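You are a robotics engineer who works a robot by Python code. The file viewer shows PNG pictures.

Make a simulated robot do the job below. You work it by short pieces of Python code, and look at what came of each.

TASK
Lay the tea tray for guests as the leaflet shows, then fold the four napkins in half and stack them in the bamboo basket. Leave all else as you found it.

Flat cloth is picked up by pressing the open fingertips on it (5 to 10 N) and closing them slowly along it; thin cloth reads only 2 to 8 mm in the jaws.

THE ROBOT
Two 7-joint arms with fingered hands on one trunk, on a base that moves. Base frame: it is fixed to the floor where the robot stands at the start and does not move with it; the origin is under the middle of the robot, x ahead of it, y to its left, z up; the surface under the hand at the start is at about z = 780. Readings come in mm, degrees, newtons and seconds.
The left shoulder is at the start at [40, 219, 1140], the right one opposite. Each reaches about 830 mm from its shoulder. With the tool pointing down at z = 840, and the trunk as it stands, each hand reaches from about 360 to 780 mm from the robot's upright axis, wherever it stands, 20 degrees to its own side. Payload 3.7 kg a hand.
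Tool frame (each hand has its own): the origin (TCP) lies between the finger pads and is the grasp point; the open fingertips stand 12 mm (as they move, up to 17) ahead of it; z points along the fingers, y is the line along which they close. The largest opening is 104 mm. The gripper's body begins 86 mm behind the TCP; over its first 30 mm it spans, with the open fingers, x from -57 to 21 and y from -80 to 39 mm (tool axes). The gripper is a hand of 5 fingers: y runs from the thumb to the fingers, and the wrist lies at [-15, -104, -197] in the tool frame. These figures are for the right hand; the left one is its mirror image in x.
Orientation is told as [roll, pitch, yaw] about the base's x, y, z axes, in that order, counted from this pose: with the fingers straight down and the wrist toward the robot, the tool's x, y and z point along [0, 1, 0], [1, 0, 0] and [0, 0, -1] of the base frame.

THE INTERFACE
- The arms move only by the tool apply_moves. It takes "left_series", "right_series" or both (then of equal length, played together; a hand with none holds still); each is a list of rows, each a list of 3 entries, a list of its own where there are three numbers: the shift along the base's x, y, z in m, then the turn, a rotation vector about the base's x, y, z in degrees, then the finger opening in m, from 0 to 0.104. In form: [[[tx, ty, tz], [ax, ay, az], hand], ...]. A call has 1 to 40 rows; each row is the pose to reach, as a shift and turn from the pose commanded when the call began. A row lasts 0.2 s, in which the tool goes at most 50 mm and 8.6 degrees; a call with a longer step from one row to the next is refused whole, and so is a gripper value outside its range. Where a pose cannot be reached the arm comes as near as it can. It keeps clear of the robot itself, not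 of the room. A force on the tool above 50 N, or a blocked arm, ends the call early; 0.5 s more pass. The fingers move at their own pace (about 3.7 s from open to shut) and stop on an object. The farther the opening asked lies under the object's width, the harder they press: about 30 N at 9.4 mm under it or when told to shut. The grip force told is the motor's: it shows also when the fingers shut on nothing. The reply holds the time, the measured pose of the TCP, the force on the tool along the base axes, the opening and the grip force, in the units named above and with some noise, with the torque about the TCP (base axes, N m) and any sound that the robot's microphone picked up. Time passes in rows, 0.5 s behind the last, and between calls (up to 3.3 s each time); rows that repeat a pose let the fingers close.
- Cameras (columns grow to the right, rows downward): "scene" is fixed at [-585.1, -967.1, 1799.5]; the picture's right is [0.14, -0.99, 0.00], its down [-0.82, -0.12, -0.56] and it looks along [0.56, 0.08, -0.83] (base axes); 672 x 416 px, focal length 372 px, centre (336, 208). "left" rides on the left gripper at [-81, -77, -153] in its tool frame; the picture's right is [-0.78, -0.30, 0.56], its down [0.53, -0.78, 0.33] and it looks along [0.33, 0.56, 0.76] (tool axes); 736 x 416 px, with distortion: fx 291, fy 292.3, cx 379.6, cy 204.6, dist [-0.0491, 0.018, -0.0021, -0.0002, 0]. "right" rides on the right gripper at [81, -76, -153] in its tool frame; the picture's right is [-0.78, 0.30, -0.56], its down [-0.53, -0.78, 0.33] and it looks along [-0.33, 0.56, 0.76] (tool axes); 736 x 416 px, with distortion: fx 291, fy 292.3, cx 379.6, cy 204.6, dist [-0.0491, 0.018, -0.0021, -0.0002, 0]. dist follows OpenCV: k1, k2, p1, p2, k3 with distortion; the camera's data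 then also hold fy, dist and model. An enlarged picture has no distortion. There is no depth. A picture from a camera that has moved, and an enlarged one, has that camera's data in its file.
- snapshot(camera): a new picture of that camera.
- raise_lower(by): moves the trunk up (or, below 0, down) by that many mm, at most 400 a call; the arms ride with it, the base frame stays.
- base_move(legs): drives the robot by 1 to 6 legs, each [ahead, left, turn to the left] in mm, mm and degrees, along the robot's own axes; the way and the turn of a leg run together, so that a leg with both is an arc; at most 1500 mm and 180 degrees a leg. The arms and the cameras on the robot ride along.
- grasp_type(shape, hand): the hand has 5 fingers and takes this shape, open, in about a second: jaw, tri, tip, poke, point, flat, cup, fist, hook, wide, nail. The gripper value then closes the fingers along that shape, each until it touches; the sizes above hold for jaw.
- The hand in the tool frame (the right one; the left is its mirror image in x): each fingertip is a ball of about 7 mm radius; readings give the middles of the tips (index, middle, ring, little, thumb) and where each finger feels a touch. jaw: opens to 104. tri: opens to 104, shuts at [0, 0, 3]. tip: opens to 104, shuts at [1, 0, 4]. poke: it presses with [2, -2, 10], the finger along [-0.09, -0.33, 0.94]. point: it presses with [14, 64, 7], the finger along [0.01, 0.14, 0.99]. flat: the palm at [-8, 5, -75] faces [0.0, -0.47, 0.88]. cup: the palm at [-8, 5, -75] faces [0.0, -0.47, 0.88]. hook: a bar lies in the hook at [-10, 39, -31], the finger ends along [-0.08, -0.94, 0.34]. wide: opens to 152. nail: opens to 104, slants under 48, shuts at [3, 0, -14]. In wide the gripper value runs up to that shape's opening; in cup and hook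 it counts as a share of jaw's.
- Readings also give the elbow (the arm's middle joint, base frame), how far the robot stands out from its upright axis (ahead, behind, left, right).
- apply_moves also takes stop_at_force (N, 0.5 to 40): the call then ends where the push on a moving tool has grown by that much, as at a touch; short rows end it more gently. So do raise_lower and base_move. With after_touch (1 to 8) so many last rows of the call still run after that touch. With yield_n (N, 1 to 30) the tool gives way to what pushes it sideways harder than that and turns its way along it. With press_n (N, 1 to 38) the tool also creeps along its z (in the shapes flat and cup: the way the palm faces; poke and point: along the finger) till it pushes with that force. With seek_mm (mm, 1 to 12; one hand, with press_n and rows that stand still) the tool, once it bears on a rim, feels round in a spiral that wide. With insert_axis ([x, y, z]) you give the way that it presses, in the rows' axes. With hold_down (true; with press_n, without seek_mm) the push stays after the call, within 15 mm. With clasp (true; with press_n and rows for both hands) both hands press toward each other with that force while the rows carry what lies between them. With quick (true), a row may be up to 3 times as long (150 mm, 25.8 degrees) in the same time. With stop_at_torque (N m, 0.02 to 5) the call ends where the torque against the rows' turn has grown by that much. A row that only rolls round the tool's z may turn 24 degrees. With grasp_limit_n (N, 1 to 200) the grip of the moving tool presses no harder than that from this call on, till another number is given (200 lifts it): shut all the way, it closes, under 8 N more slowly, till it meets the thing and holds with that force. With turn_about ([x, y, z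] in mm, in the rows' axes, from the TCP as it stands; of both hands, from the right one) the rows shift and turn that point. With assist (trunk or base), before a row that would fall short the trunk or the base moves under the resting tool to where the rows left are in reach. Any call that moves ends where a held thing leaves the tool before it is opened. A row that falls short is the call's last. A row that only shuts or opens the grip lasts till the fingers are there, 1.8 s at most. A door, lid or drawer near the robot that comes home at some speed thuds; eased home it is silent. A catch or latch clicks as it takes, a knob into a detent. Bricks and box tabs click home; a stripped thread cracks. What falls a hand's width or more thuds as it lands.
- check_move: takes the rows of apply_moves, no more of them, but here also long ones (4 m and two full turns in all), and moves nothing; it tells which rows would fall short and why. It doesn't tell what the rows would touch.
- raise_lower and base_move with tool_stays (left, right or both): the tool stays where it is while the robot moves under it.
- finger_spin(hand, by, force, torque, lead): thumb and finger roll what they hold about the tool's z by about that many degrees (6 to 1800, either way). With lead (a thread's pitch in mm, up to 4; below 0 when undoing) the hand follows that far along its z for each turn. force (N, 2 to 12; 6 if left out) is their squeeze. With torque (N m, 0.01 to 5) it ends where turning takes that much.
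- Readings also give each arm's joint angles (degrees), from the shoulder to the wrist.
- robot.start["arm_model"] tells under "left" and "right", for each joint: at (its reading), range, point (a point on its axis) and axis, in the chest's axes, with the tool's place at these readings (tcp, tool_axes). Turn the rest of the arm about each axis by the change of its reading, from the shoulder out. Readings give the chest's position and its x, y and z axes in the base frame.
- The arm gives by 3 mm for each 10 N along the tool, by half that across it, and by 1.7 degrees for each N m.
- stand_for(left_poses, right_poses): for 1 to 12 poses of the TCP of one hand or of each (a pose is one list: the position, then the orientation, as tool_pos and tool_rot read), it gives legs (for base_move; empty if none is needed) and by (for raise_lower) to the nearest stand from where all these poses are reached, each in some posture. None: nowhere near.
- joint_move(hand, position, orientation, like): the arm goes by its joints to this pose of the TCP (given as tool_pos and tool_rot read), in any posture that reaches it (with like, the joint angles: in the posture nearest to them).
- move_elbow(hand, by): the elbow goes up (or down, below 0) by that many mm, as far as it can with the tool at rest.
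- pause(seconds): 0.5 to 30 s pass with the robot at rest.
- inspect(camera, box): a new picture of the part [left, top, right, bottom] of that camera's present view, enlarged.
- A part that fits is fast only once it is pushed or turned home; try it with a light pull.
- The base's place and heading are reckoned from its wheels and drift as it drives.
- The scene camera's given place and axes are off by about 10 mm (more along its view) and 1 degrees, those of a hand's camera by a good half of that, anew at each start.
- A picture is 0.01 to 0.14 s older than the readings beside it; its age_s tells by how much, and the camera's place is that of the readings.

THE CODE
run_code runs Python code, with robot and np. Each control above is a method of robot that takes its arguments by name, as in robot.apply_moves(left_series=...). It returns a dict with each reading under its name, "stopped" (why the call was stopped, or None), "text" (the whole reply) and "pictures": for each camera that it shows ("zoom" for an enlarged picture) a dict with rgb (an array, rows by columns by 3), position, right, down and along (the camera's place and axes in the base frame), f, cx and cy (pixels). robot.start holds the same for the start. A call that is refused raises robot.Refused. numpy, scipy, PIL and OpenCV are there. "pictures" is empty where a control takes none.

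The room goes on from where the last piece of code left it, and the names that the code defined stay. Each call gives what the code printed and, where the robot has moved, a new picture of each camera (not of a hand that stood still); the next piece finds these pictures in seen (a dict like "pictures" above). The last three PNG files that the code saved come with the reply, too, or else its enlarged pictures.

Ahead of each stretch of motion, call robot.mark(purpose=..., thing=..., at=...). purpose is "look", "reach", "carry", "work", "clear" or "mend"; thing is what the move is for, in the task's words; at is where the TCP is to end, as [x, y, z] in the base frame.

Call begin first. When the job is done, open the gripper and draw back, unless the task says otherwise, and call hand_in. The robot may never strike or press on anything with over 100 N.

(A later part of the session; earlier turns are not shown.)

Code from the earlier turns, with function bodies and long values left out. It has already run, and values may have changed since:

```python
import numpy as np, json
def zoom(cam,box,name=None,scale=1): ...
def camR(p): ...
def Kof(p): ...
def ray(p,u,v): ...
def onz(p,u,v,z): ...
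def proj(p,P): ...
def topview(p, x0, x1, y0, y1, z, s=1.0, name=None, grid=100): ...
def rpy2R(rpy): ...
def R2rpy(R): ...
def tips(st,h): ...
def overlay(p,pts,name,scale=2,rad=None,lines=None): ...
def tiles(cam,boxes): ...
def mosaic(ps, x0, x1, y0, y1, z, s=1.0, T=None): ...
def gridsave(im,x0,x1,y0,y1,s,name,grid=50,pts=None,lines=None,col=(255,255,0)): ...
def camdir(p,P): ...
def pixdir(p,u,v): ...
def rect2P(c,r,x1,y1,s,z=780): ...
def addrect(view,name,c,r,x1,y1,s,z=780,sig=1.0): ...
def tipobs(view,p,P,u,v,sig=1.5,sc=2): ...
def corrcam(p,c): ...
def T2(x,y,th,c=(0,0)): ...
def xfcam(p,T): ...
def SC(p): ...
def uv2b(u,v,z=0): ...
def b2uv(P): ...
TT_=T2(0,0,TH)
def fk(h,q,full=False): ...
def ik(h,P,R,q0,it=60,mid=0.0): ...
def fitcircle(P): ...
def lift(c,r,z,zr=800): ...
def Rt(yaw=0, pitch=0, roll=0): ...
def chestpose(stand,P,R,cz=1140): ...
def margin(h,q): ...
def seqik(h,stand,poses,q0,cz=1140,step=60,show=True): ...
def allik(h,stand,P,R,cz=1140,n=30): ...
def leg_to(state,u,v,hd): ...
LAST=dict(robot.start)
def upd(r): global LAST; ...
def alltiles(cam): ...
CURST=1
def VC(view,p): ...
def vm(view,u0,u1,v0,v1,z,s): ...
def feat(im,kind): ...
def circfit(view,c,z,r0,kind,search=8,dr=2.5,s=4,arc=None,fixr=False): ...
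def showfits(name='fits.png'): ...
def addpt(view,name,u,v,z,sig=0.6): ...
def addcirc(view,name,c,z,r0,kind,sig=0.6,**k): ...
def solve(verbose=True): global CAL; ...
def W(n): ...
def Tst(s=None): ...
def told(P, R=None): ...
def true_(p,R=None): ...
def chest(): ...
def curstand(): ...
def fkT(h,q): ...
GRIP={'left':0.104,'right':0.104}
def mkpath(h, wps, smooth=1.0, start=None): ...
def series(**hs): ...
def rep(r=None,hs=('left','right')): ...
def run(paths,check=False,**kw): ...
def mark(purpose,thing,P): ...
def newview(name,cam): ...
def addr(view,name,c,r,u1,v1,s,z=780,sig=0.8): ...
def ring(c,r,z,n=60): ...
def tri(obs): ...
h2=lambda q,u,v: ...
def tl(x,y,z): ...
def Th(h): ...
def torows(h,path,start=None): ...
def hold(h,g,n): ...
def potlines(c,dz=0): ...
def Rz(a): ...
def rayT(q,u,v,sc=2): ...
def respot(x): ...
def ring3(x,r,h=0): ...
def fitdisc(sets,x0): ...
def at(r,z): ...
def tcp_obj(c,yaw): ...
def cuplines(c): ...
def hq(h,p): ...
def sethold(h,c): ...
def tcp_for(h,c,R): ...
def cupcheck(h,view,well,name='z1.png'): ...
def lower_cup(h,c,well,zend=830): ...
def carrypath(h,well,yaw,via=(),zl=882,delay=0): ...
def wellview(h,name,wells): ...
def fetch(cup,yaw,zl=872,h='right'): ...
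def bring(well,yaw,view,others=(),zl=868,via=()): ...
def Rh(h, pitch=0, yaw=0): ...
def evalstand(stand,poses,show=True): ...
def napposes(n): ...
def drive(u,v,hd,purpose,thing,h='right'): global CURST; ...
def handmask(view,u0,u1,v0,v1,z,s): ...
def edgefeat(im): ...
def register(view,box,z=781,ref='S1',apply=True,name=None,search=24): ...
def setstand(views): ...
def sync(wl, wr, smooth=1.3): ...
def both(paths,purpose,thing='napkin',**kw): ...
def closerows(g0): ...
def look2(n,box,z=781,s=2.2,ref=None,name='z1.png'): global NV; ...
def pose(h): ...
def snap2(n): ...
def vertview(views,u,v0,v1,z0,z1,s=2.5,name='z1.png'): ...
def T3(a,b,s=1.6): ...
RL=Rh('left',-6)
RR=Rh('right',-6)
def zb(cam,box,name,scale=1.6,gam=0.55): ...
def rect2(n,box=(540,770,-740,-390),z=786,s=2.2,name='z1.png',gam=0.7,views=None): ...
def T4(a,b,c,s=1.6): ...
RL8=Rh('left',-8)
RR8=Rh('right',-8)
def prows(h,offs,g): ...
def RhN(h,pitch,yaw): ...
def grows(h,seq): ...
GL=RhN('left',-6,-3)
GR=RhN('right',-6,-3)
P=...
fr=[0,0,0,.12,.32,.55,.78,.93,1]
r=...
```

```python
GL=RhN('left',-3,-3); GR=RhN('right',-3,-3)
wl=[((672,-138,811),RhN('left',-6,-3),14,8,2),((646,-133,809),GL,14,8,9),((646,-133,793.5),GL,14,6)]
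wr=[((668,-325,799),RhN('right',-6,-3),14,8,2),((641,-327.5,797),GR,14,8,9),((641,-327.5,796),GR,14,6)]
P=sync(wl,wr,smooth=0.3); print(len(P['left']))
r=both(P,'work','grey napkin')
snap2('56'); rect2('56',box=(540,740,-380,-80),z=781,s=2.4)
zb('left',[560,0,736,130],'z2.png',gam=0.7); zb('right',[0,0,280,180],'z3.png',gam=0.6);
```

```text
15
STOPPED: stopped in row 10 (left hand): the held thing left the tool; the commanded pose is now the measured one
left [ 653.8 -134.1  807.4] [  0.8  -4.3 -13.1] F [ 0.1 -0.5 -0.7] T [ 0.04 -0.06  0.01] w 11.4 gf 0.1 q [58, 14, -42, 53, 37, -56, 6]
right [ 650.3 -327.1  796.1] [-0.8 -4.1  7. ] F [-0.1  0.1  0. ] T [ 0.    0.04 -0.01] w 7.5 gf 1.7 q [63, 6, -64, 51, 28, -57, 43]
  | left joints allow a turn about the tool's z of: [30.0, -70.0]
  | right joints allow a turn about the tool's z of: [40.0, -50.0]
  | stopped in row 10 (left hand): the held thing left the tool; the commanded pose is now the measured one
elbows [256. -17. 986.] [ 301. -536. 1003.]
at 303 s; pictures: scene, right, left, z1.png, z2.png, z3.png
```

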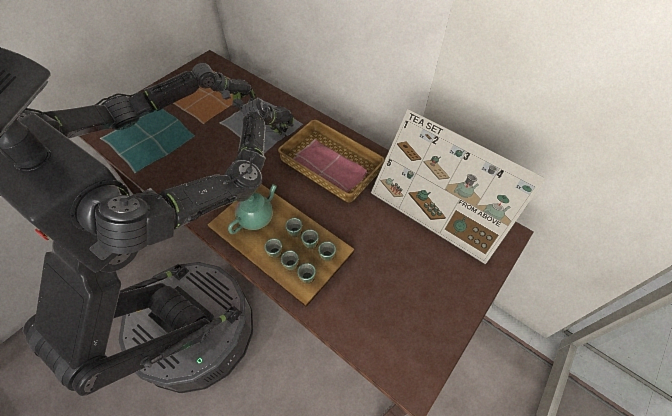

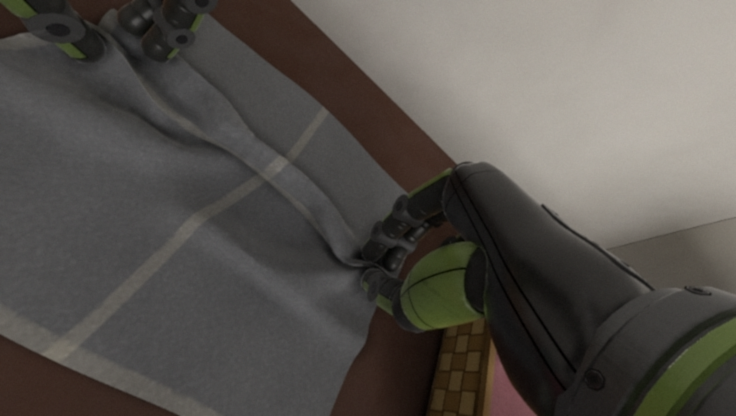

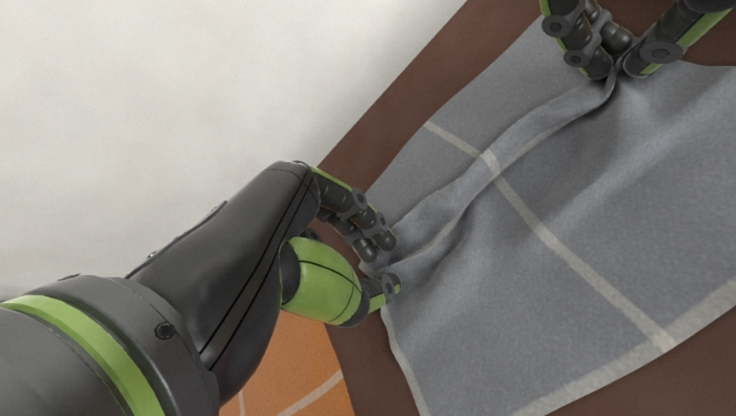

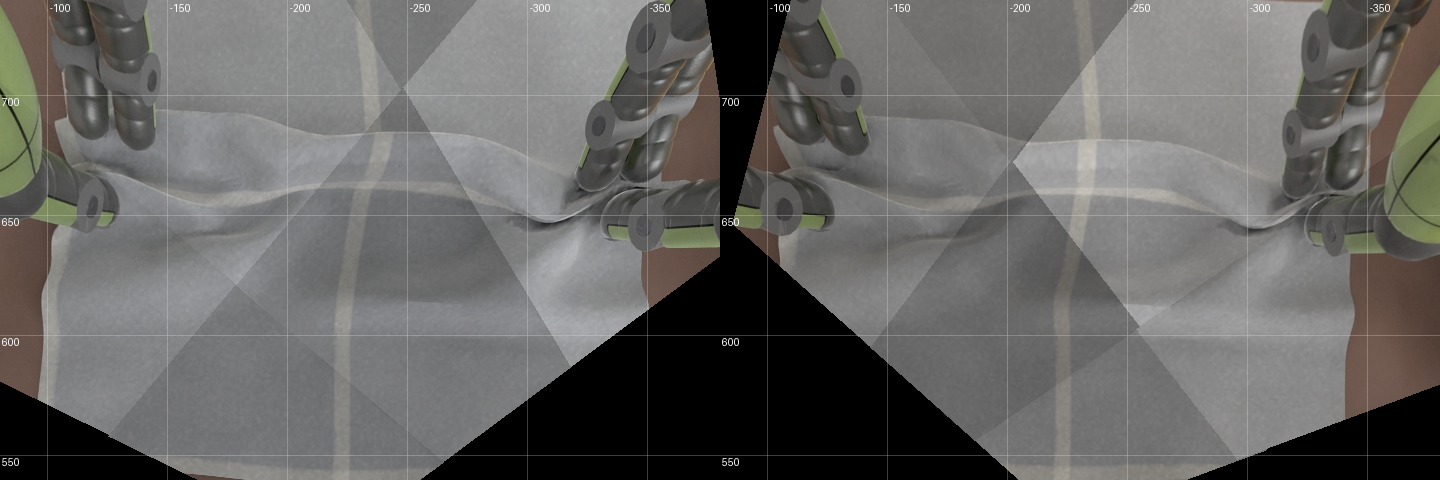

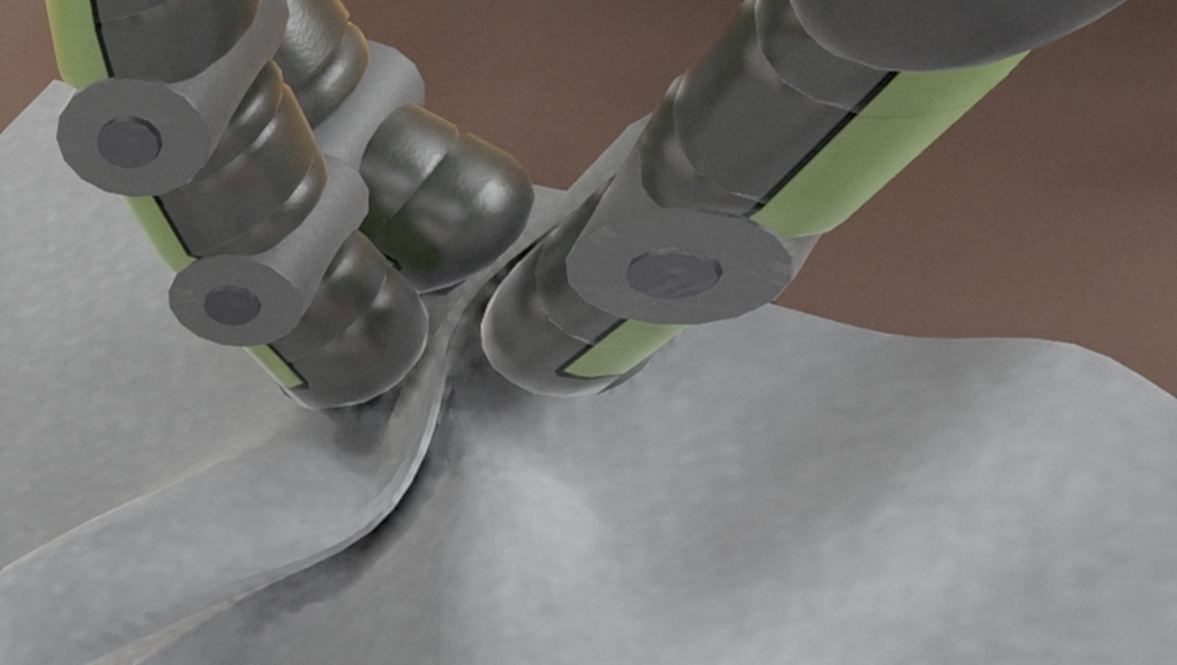

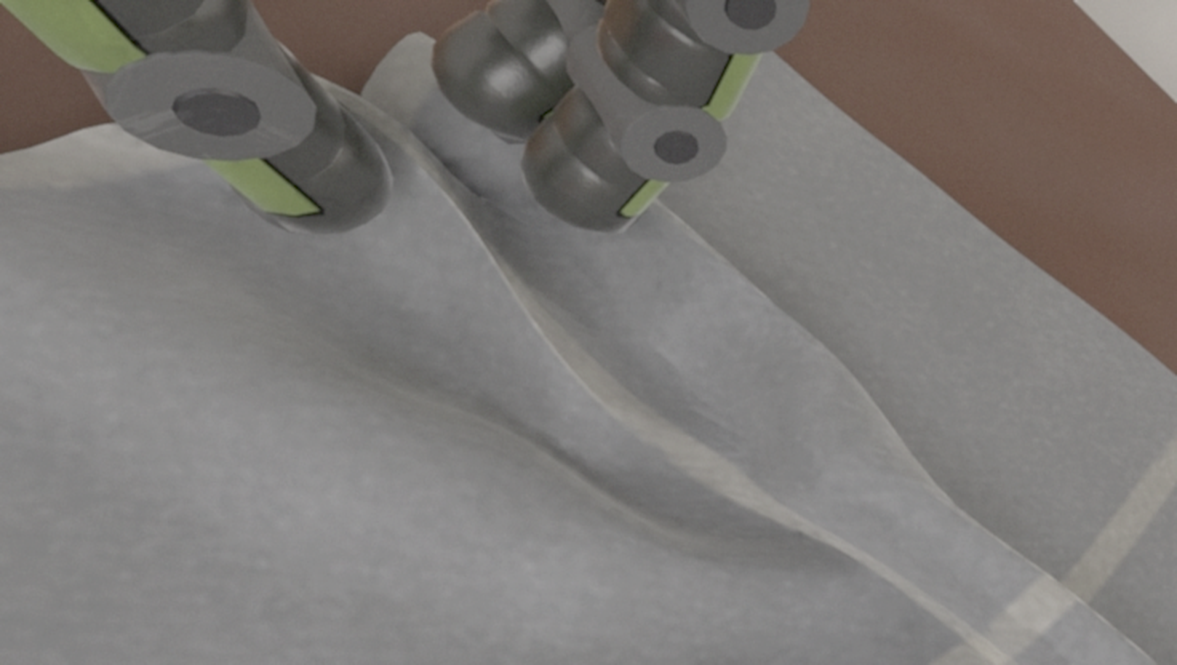

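```python
GRIP['left']=0.014; GRIP['right']=0.014
P=sync([((654,-134,793.5),GL,14,6)],[((650,-327,793),GR,14,6)],smooth=0.4)
for h in P: P[h]=P[h]+[(P[h][-1][0],P[h][-1][1],0.0)]
r=both(P,'work','grey napkin',grasp_limit_n=30)
print({k:LAST[k] for k in LAST if 'fingertips' in k})
snap2('57'); rect2('57',box=(540,740,-380,-80),z=781,s=2.4)
zb('left',[560,0,736,130],'z2.png',gam=0.7); zb('right',[0,0,280,180],'z3.png',gam=0.6);
```

```text
left [ 655.  -133.9  795.7] [  0.6  -3.  -13.1] F [ 1.5 -0.8  2.5] T [ 0.07 -0.    0.01] w 0.0 gf 30.4 q [58, 13, -42, 49, 37, -54, 4]
right [ 649.9 -325.9  793.6] [-0.3 -3.   7. ] F [-0.2  1.3  1.5] T [ 0.02  0.   -0.02] w 0.0 gf 29.6 q [63, 6, -63, 49, 29, -57, 42]
  | left joints allow a turn about the tool's z of: [30.0, -60.0]
  | right joints allow a turn about the tool's z of: [40.0, -40.0]
elbows [260. -25. 989.] [ 301. -533. 1005.]
{'left_fingertips': [[-9.4, -1.1, 3.3], [9.3, 4.8, 4.2], [23.3, -6.7, -62.7], [35.4, -7.9, -67.8], [1.1, -3.8, 2.9]], 'right_fingertips': [[10.3, 0.7, 3.9], [-8.0, 3.6, 5.2], [-24.3, -6.7, -60.7], [-36.8, -7.9, -67.0], [-1.1, -5.9, 4.3]]}
at 307 s; pictures: scene, right, left, z1.png, z2.png, z3.png
```

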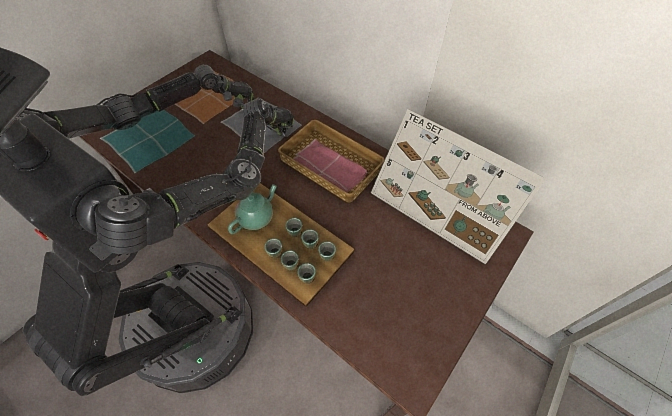

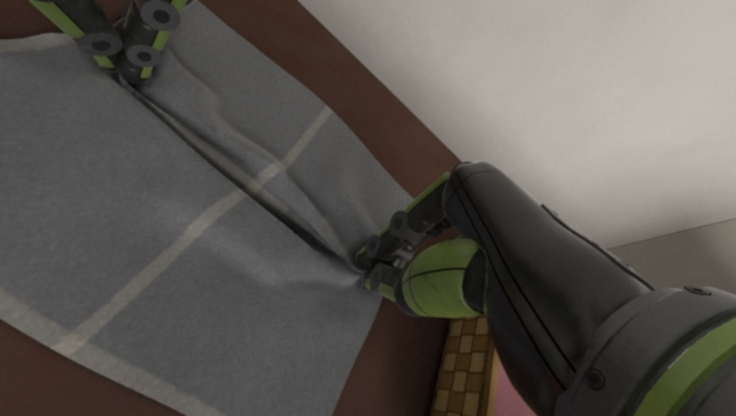

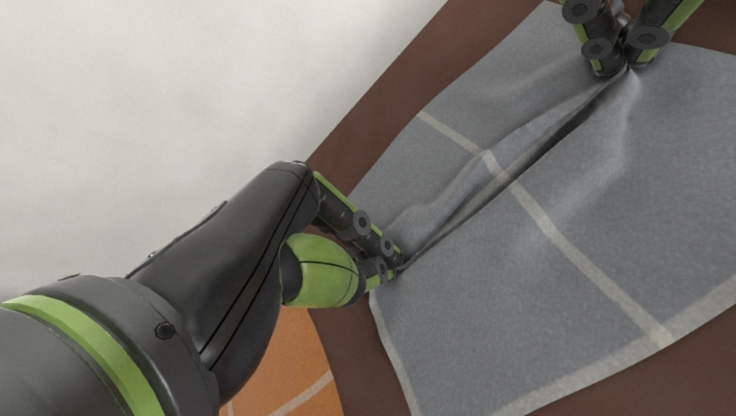

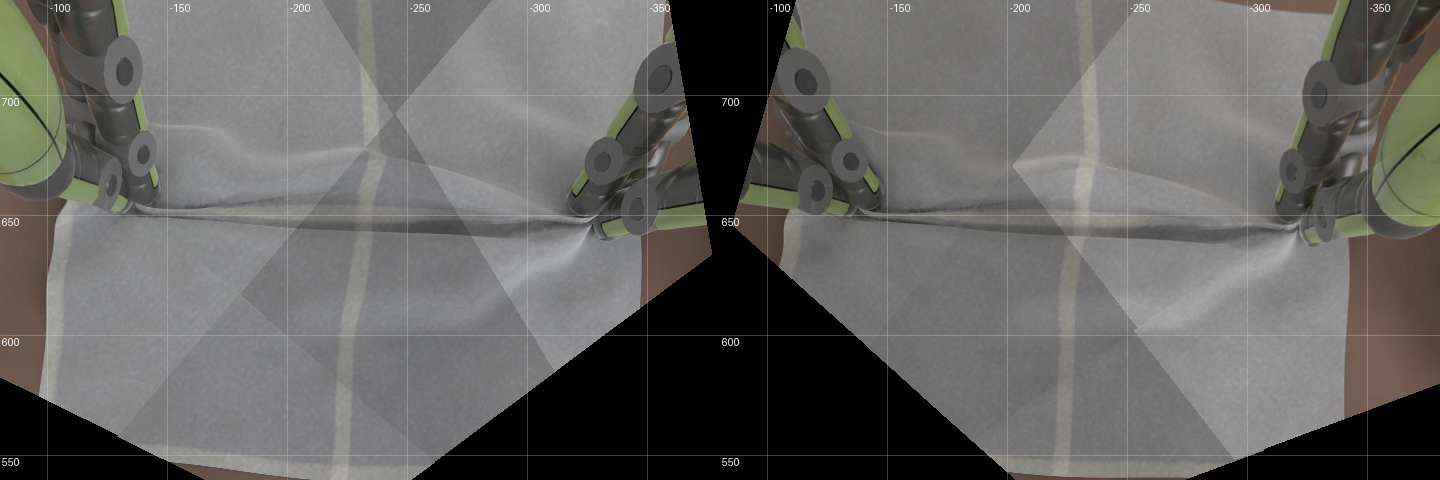

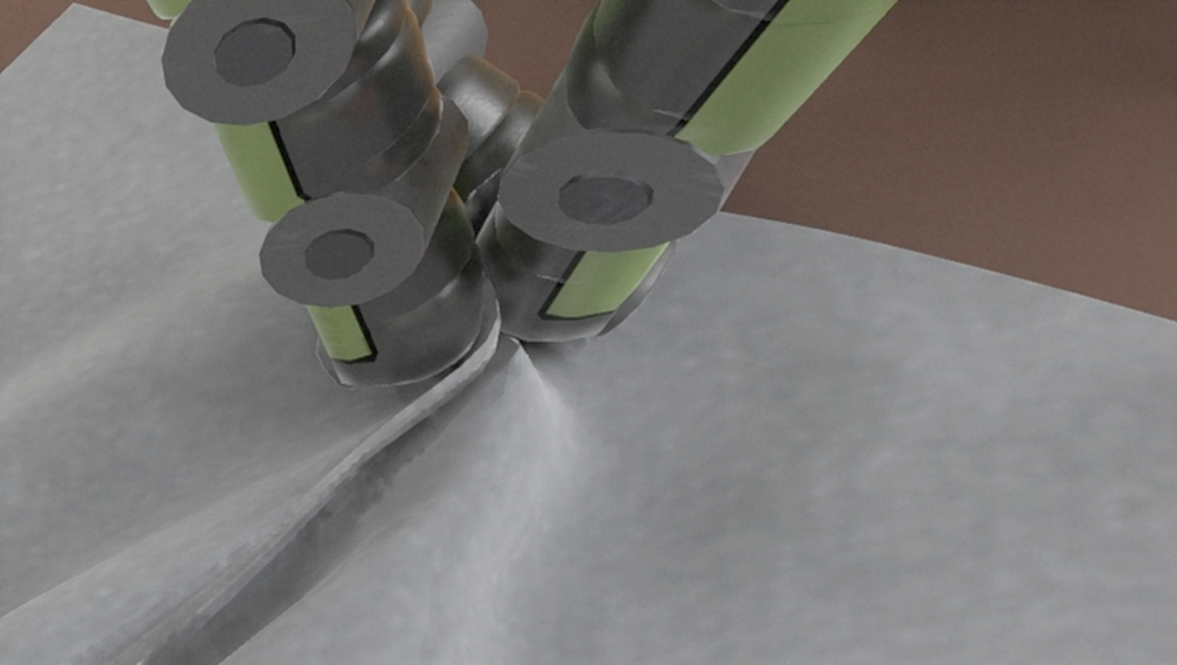

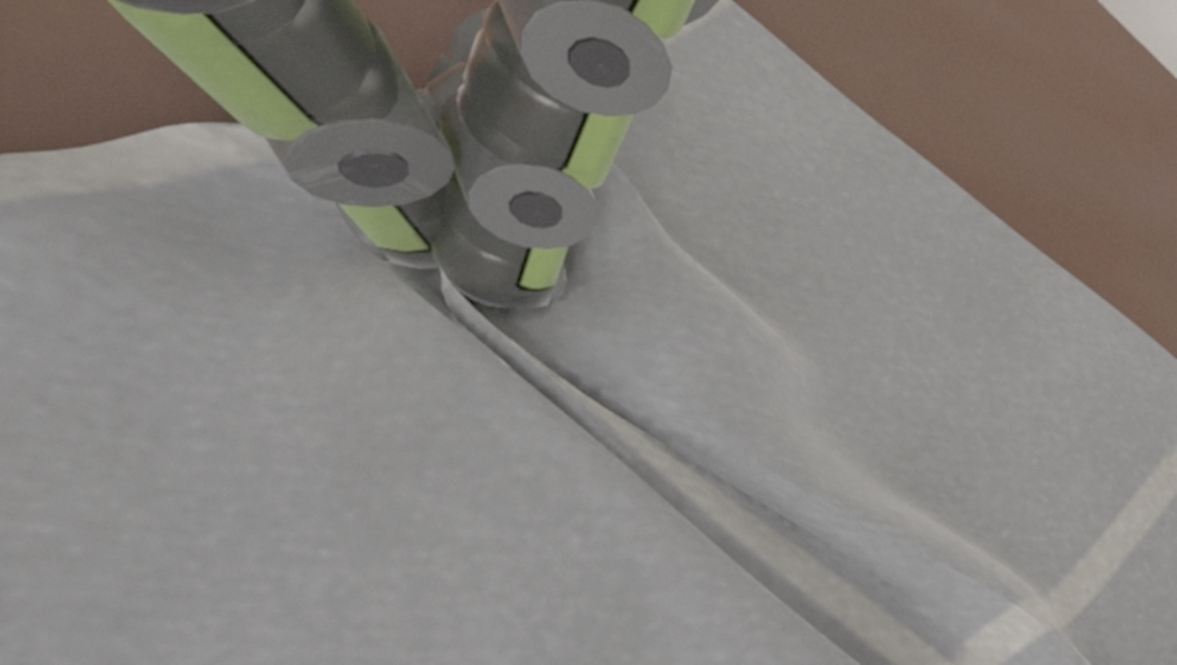

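```python
def relpose(stand,cur,P):  # hand position at the present stand that becomes P at the target stand
    q=Rz(-stand[2])@(np.array(P,float)-[stand[0],stand[1],0]); return Rz(cur[2])@q+[cur[0],cur[1],0]
BS=(-13,-564,0); cs=curstand(); d=np.linalg.norm(pose('left')[0]-pose('right')[0])-1; print(d)
PL=relpose(BS,cs,(518,-566+d/2,950)); PR=relpose(BS,cs,(518,-566-d/2,950)); print(PL,PR)
CL=RhN('left',-6,cs[2]); CR=RhN('right',-6,cs[2])
l0,r0=pose('left')[0],pose('right')[0]
def mid(a,b,f,z): p=a+(b-a)*f; p[2]=z; return p
wl=[(mid(l0,PL,0,822)+[0,-.5,0],GL,0,12),(mid(l0,PL,.15,905),GL,0,28),(PL,CL,0,38)]
wr=[(mid(r0,PR,0,822)+[0,.5,0],GR,0,12),(mid(r0,PR,.15,905),GR,0,28),(PR,CR,0,38)]
P=sync(wl,wr,smooth=1.2); print(len(P['left']),[round(np.linalg.norm(a[0]-b[0]),1) for a,b in zip(P['left'],P['right'])])
r=both(P,'carry','grey napkin')
snap2('58')
pl=zb('left',[340,0,736,380],'z1.png',gam=0.7); pr=zb('right',[0,0,420,380],'z2.png',gam=0.7); ps=zb('scene',[180,70,320,190],'z3.png',gam=0.7)
```

```text
191.06614396369346
[ 490.9  -195.42  950.  ] [ 501.2  -386.21  950.  ]
13 [np.float64(192.0), np.float64(191.8), np.float64(191.4), np.float64(191.2), np.float64(191.3), np.float64(191.5), np.float64(191.7), np.float64(191.6), np.float64(191.4), np.float64(191.3), np.float64(191.1), np.float64(191.1), np.float64(191.1)]
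left [ 491.3 -195.5  947.3] [ 0.8 -5.7 -6.9] F [ 0.5 -1.3 -0.3] T [0.04 0.   0.03] w 0.0 gf 30.4 q [52, 23, -41, 110, 28, -97, 38]
right [ 501.3 -387.9  949.6] [-1.2 -5.9 13.3] F [-0.1  0.8  0.3] T [ 0.02  0.06 -0.01] w 0.0 gf 29.6 q [62, 32, -56, 111, 37, -89, 50]
  | left joints allow a turn about the tool's z of: [200.0, -130.0]
  | right joints allow a turn about the tool's z of: [130.0, -200.0]
elbows [230.  27. 972.] [ 273. -675. 1021.]
at 312 s; pictures: scene, right, left, z1.png, z2.png, z3.png
```

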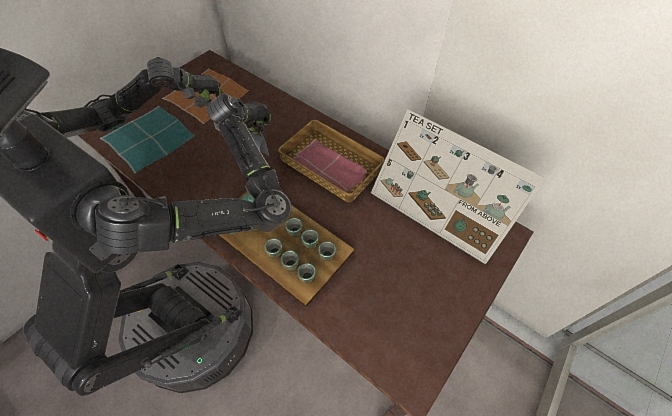

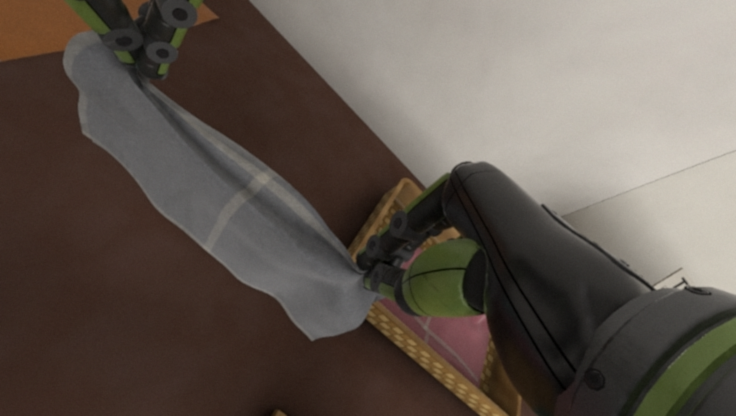

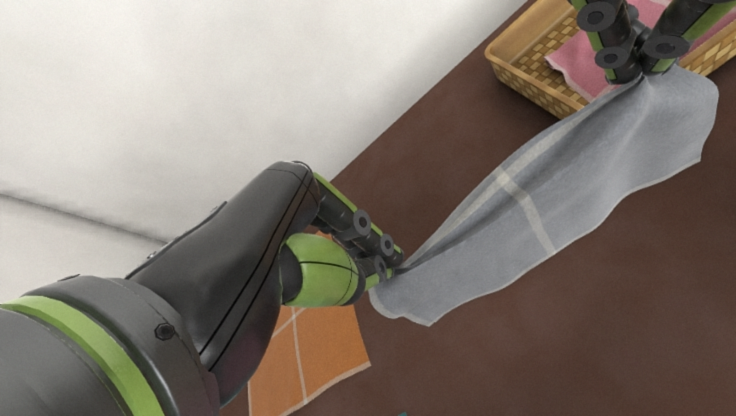

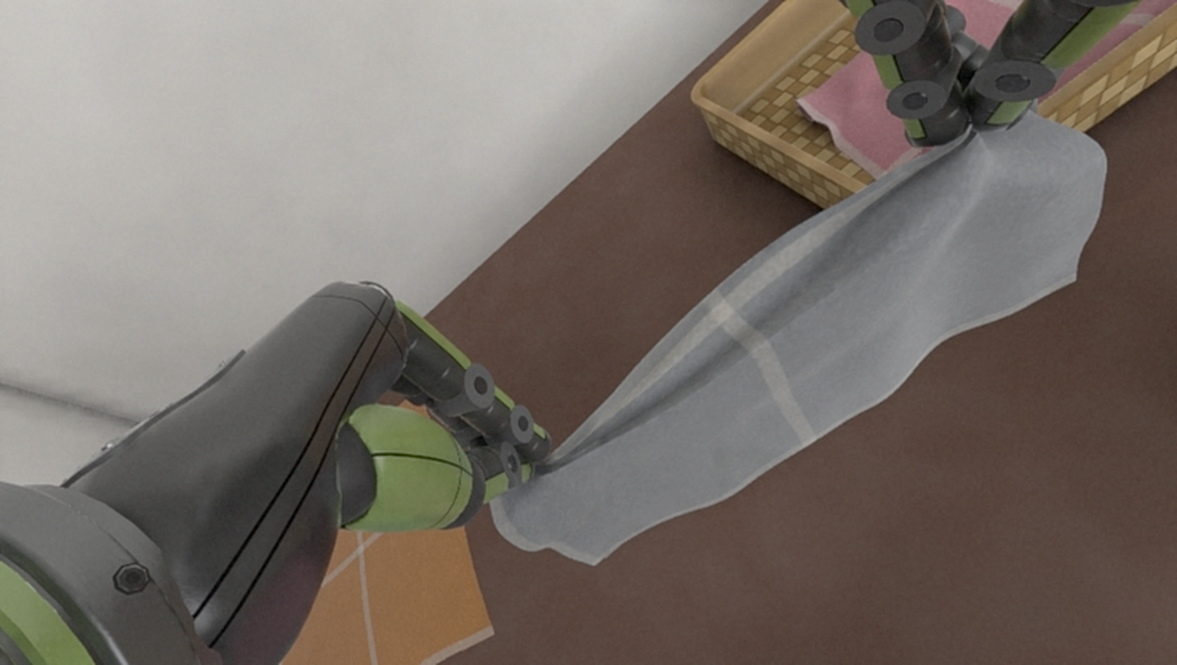

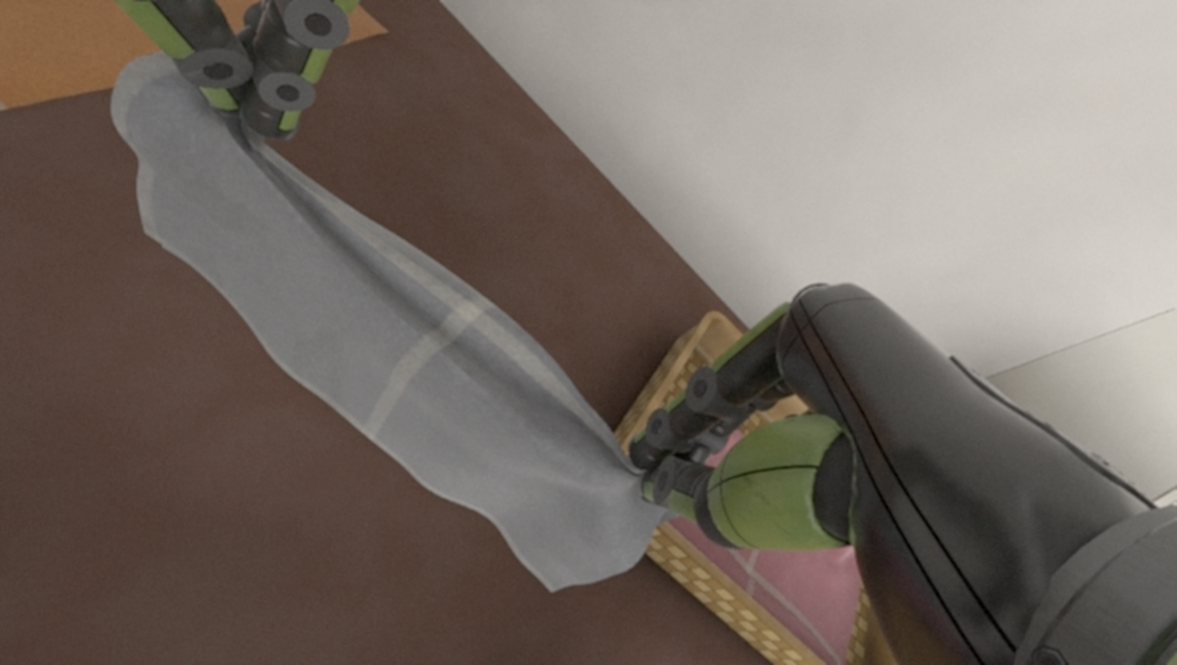

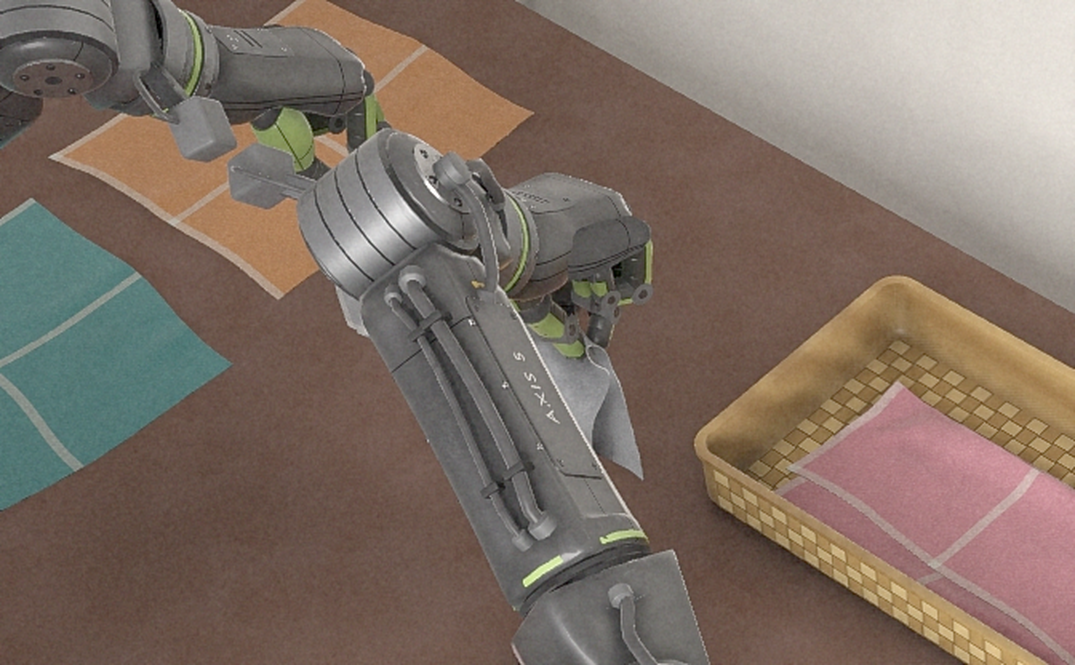

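```python
ql=VC('L58',pl); qr=VC('R58',pr)
print([T3(a,b).round(0) for a,b in [((597,565),(144,232)),((812,440),(368,436)),((1076,280),(553,592))]])
r=drive(-13,-564,0,'carry','grey napkin')
snap2('59')
def regbasket(n):
    for k in 'RL': register(k+n,(545,760,-730,-398),z=828,ref='S1')
    setstand(['R'+n,'L'+n])
rect2('59',box=(480,830,-800,-350),z=828,s=1.3,views=['L59','R59','S1'])
```

```text
[array([ 483., -160.,  827.]), array([ 474., -292.,  836.]), array([ 472., -412.,  834.])]
stand 5 [ -15.5 -563.9    0.1] elbows [ 266. -232.  972.] [ 273. -935. 1021.]
left [ 516.8 -468.6  947.7] [ 1.1 -5.8 -9.9] F [ 0.6 -1.6 -0.6] T [0.04 0.03 0.03] w 0.0 gf 30.2 q [53, 23, -41, 110, 28, -97, 38]
right [ 514.8 -660.7  949.4] [-1.1 -5.9 10.3] F [-0.1  1.2  0. ] T [-0.01  0.02 -0.04] w 0.0 gf 29.8 q [62, 32, -56, 111, 37, -89, 50]
at 314 s; pictures: scene, right, left, z1.png
```

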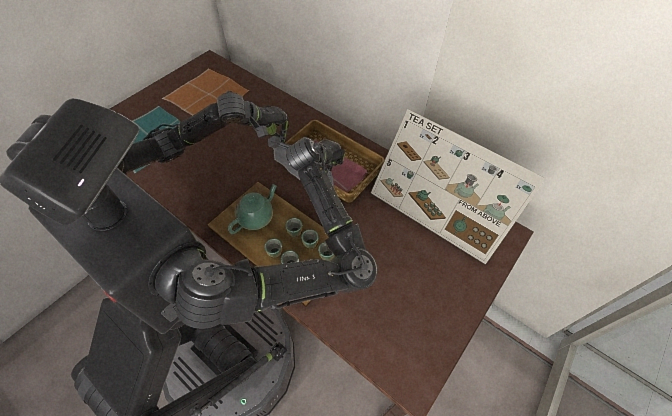

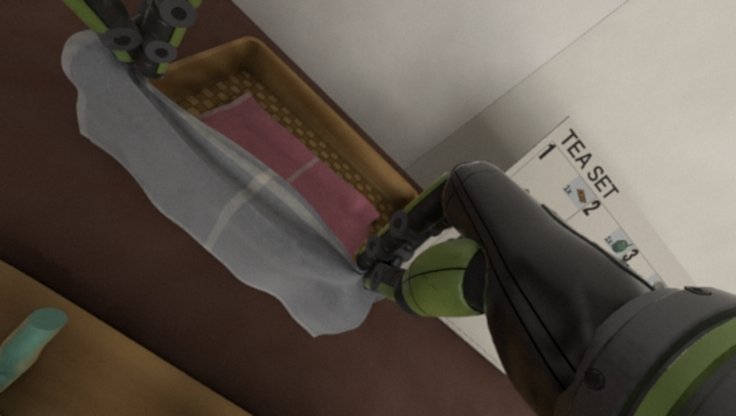

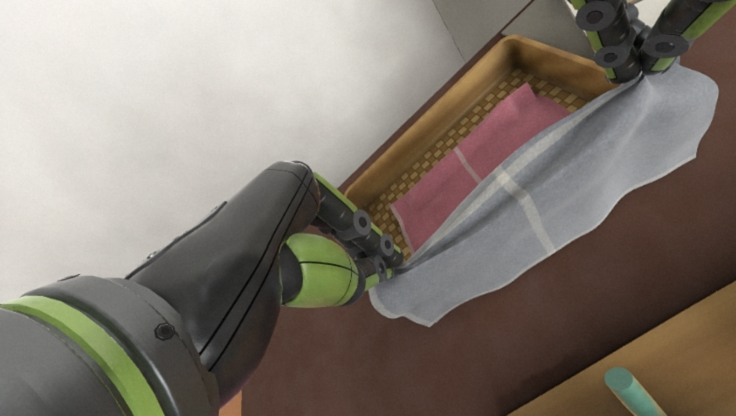

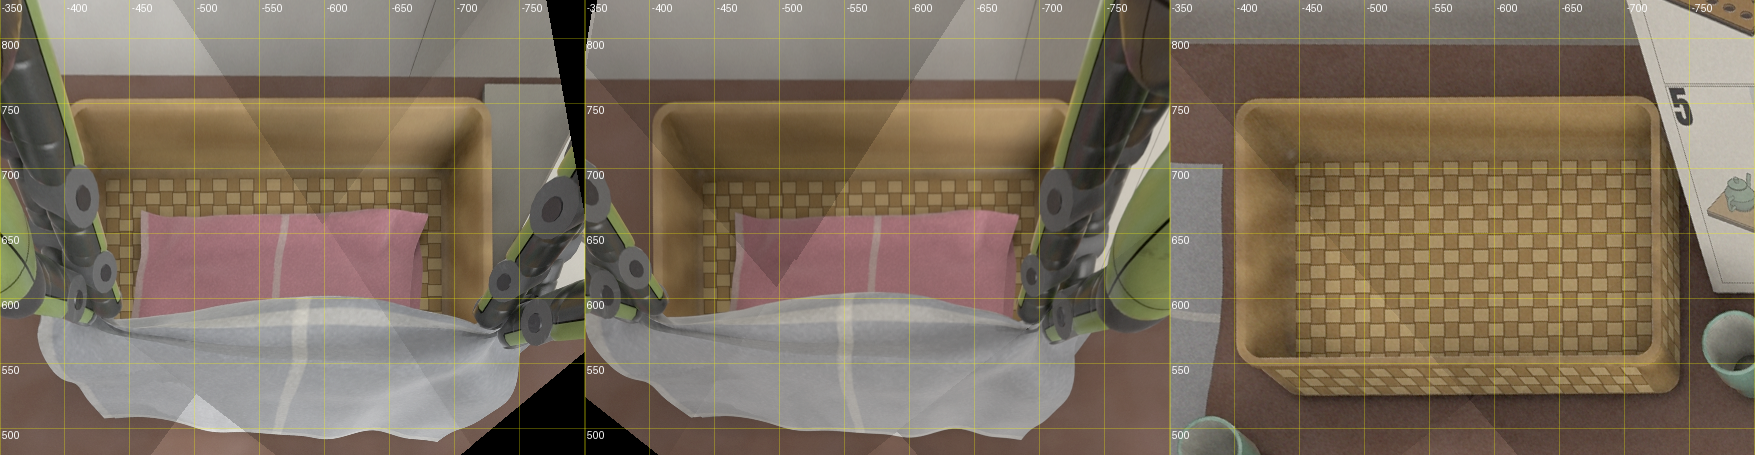

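```python
CAL['st'][CURST][:2]+=TT_[:2,:2]@np.array([2,1.5])
def comb(zend,uend=686,dz=0):
    l0,r0=pose('left')[0],pose('right')[0]; d=np.linalg.norm(l0-r0)-0.5
    pts=[(540,912),(592,872+dz/2),(640,838+dz),(uend,zend)]; sp=[28,26,22,15]
    return sync([((u,-564+d/2,z+2),RL,0,s) for (u,z),s in zip(pts,sp)],[((u,-564-d/2,z),RR,0,s) for (u,z),s in zip(pts,sp)],smooth=0.9)
P=comb(822); print(len(P['left']))
r=both(P,'carry','grey napkin')
snap2('60'); rect2('60',z=792)
pl=zb('left',[340,0,736,416],'z2.png',gam=0.6); ps=zb('scene',[275,105,385,195],'z3.png',gam=0.6)
```

```text
12
left [ 685.9 -467.5  824.5] [  0.9  -5.8 -10.2] F [ 0.4 -1.4 -0.7] T [0.   0.01 0.02] w 0.0 gf 30.2 q [59, 9, -44, 54, 26, -58, 21]
right [ 686.2 -658.8  822.6] [-1.2 -5.9 10.3] F [-0.4  1.1  0.1] T [-0.   -0.01 -0.04] w 0.0 gf 29.6 q [63, 13, -58, 54, 35, -54, 28]
  | left joints allow a turn about the tool's z of: [40.0, -60.0]
  | right joints allow a turn about the tool's z of: [60.0, -40.0]
elbows [ 300. -307.  989.] [ 307. -836. 1008.]
at 317 s; pictures: scene, right, left, z1.png, z2.png, z3.png
```

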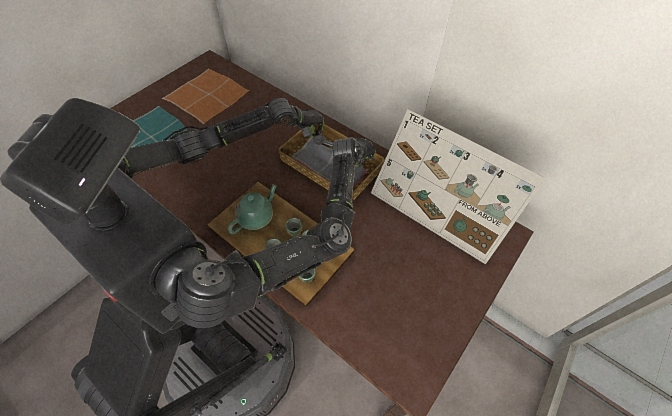

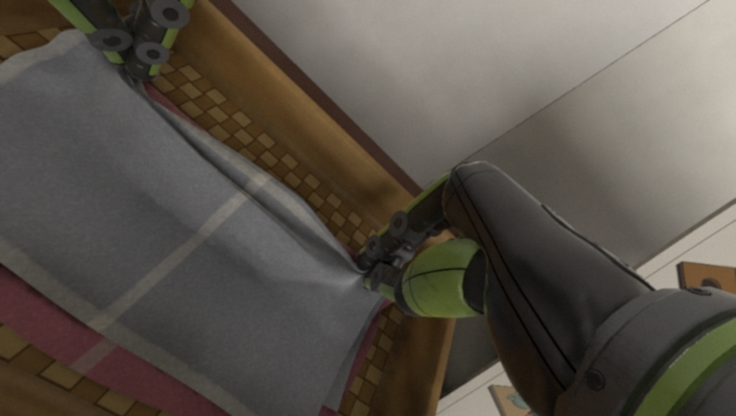

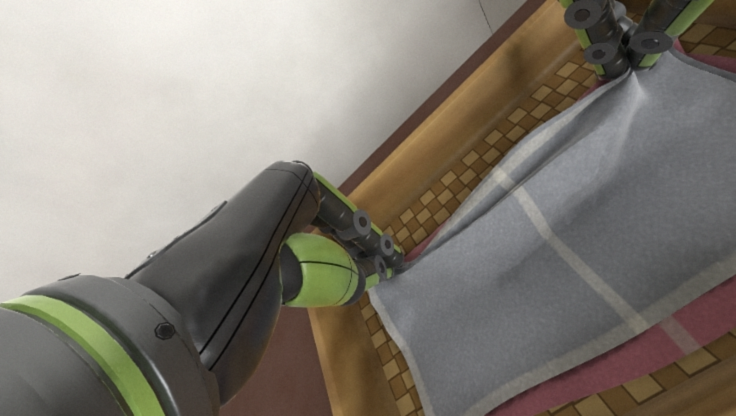

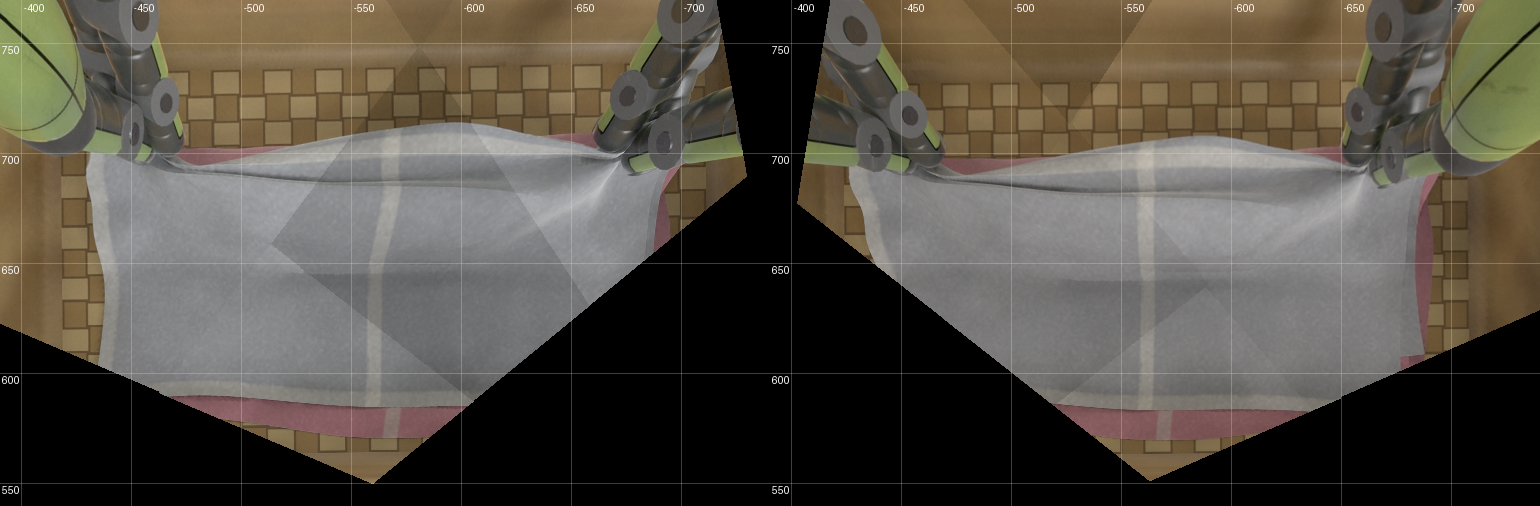

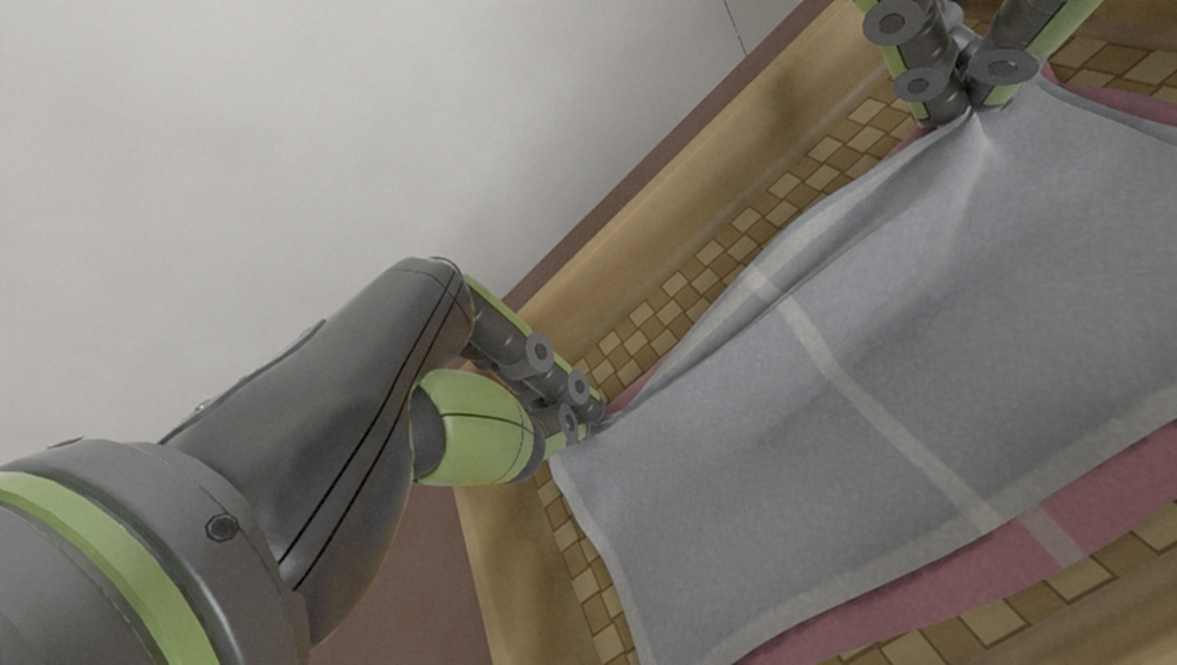

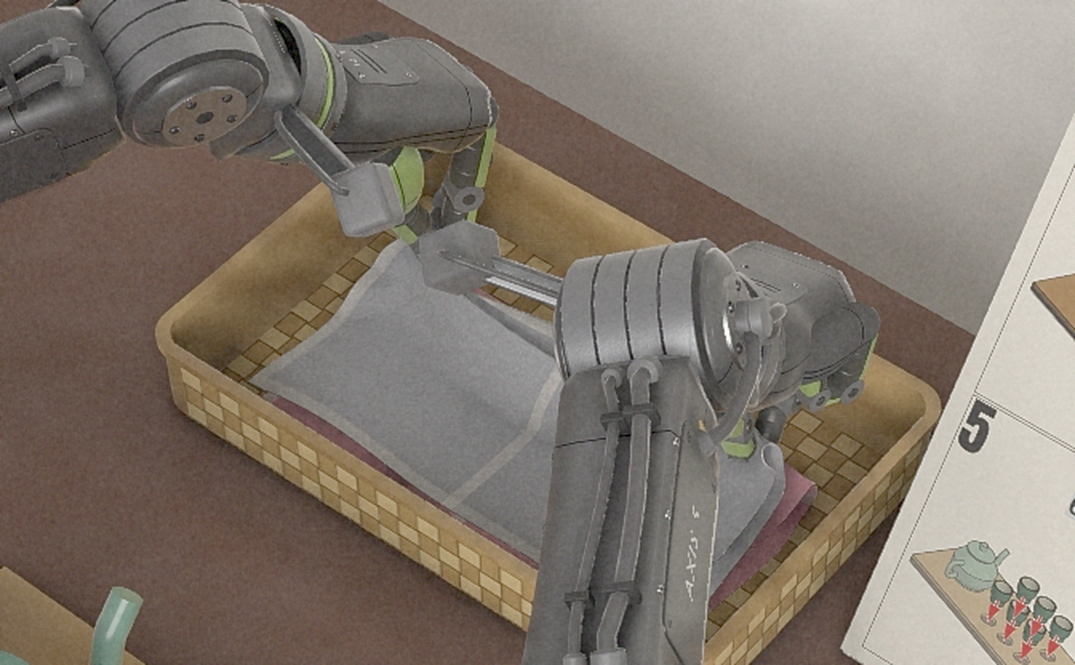

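```python
def release(z,u0=692,u1=704,end=None):
    l0,r0=pose('left')[0],pose('right')[0]; vl,vr=l0[1],r0[1]
    P=sync([((u0,vl,z+2),RL,0,10)],[((u0,vr,z),RR,0,10)],smooth=0.5)
    r=both(P,'carry',THING)
    end=end or ((645,vl+4,900),(640,vr-4,900))
    wl=[((u0+5,vl,z+2),RL8,14,15,2),((u1,vl,z+2),RL8,14,8),((u1-2,vl,z+30),RL,14,18),(end[0],RL,60,36)]
    wr=[((u0+5,vr,z),RR8,14,15,2),((u1,vr,z),RR8,14,8),((u1-2,vr,z+28),RR,14,18),(end[1],RR,60,36)]
    return both(sync(wl,wr,smooth=0.6),'clear',THING)
THING='grey napkin'
r=release(807)
snap2('61'); rect2('61',z=792)
pl=zb('left',[340,60,736,380],'z2.png',gam=0.7); ps=zb('scene',[275,105,385,195],'z3.png',gam=0.6)
```

```text
left [ 691.8 -468.1  808.2] [  1.1  -6.  -10.1] F [-0.  -1.7 -0.2] T [ 0.06 -0.02  0.06] w 0.0 gf 30.0 q [59, 7, -45, 50, 26, -55, 21]
right [ 691.8 -659.2  806.1] [-1.1 -5.8  9.8] F [-0.3  1.1  0.2] T [ 0.03  0.02 -0.02] w 0.0 gf 30.1 q [63, 12, -58, 50, 34, -51, 27]
  | left joints allow a turn about the tool's z of: [40.0, -50.0]
  | right joints allow a turn about the tool's z of: [50.0, -30.0]
elbows [ 300. -315.  988.] [ 307. -826. 1006.]
left [ 645.5 -463.6  900.7] [ 1.1 -5.8 -9.8] F [ 0.2 -0.6 -0.6] T [ 0.06 -0.03  0.02] w 57.6 gf 0.2 q [60, 15, -44, 75, 28, -75, 27]
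right [ 639.9 -663.5  900.3] [-0.9 -6.3  9.9] F [-0.3  0.1 -0.1] T [-0.01 -0.02 -0.03] w 61.6 gf 0.0 q [65, 22, -58, 77, 36, -69, 36]
  | left joints allow a turn about the tool's z of: [70.0, -80.0]
  | right joints allow a turn about the tool's z of: [90.0, -80.0]
elbows [ 297. -272.  995.] [ 299. -886. 1022.]
at 321 s; pictures: scene, right, left, z1.png, z2.png, z3.png
```

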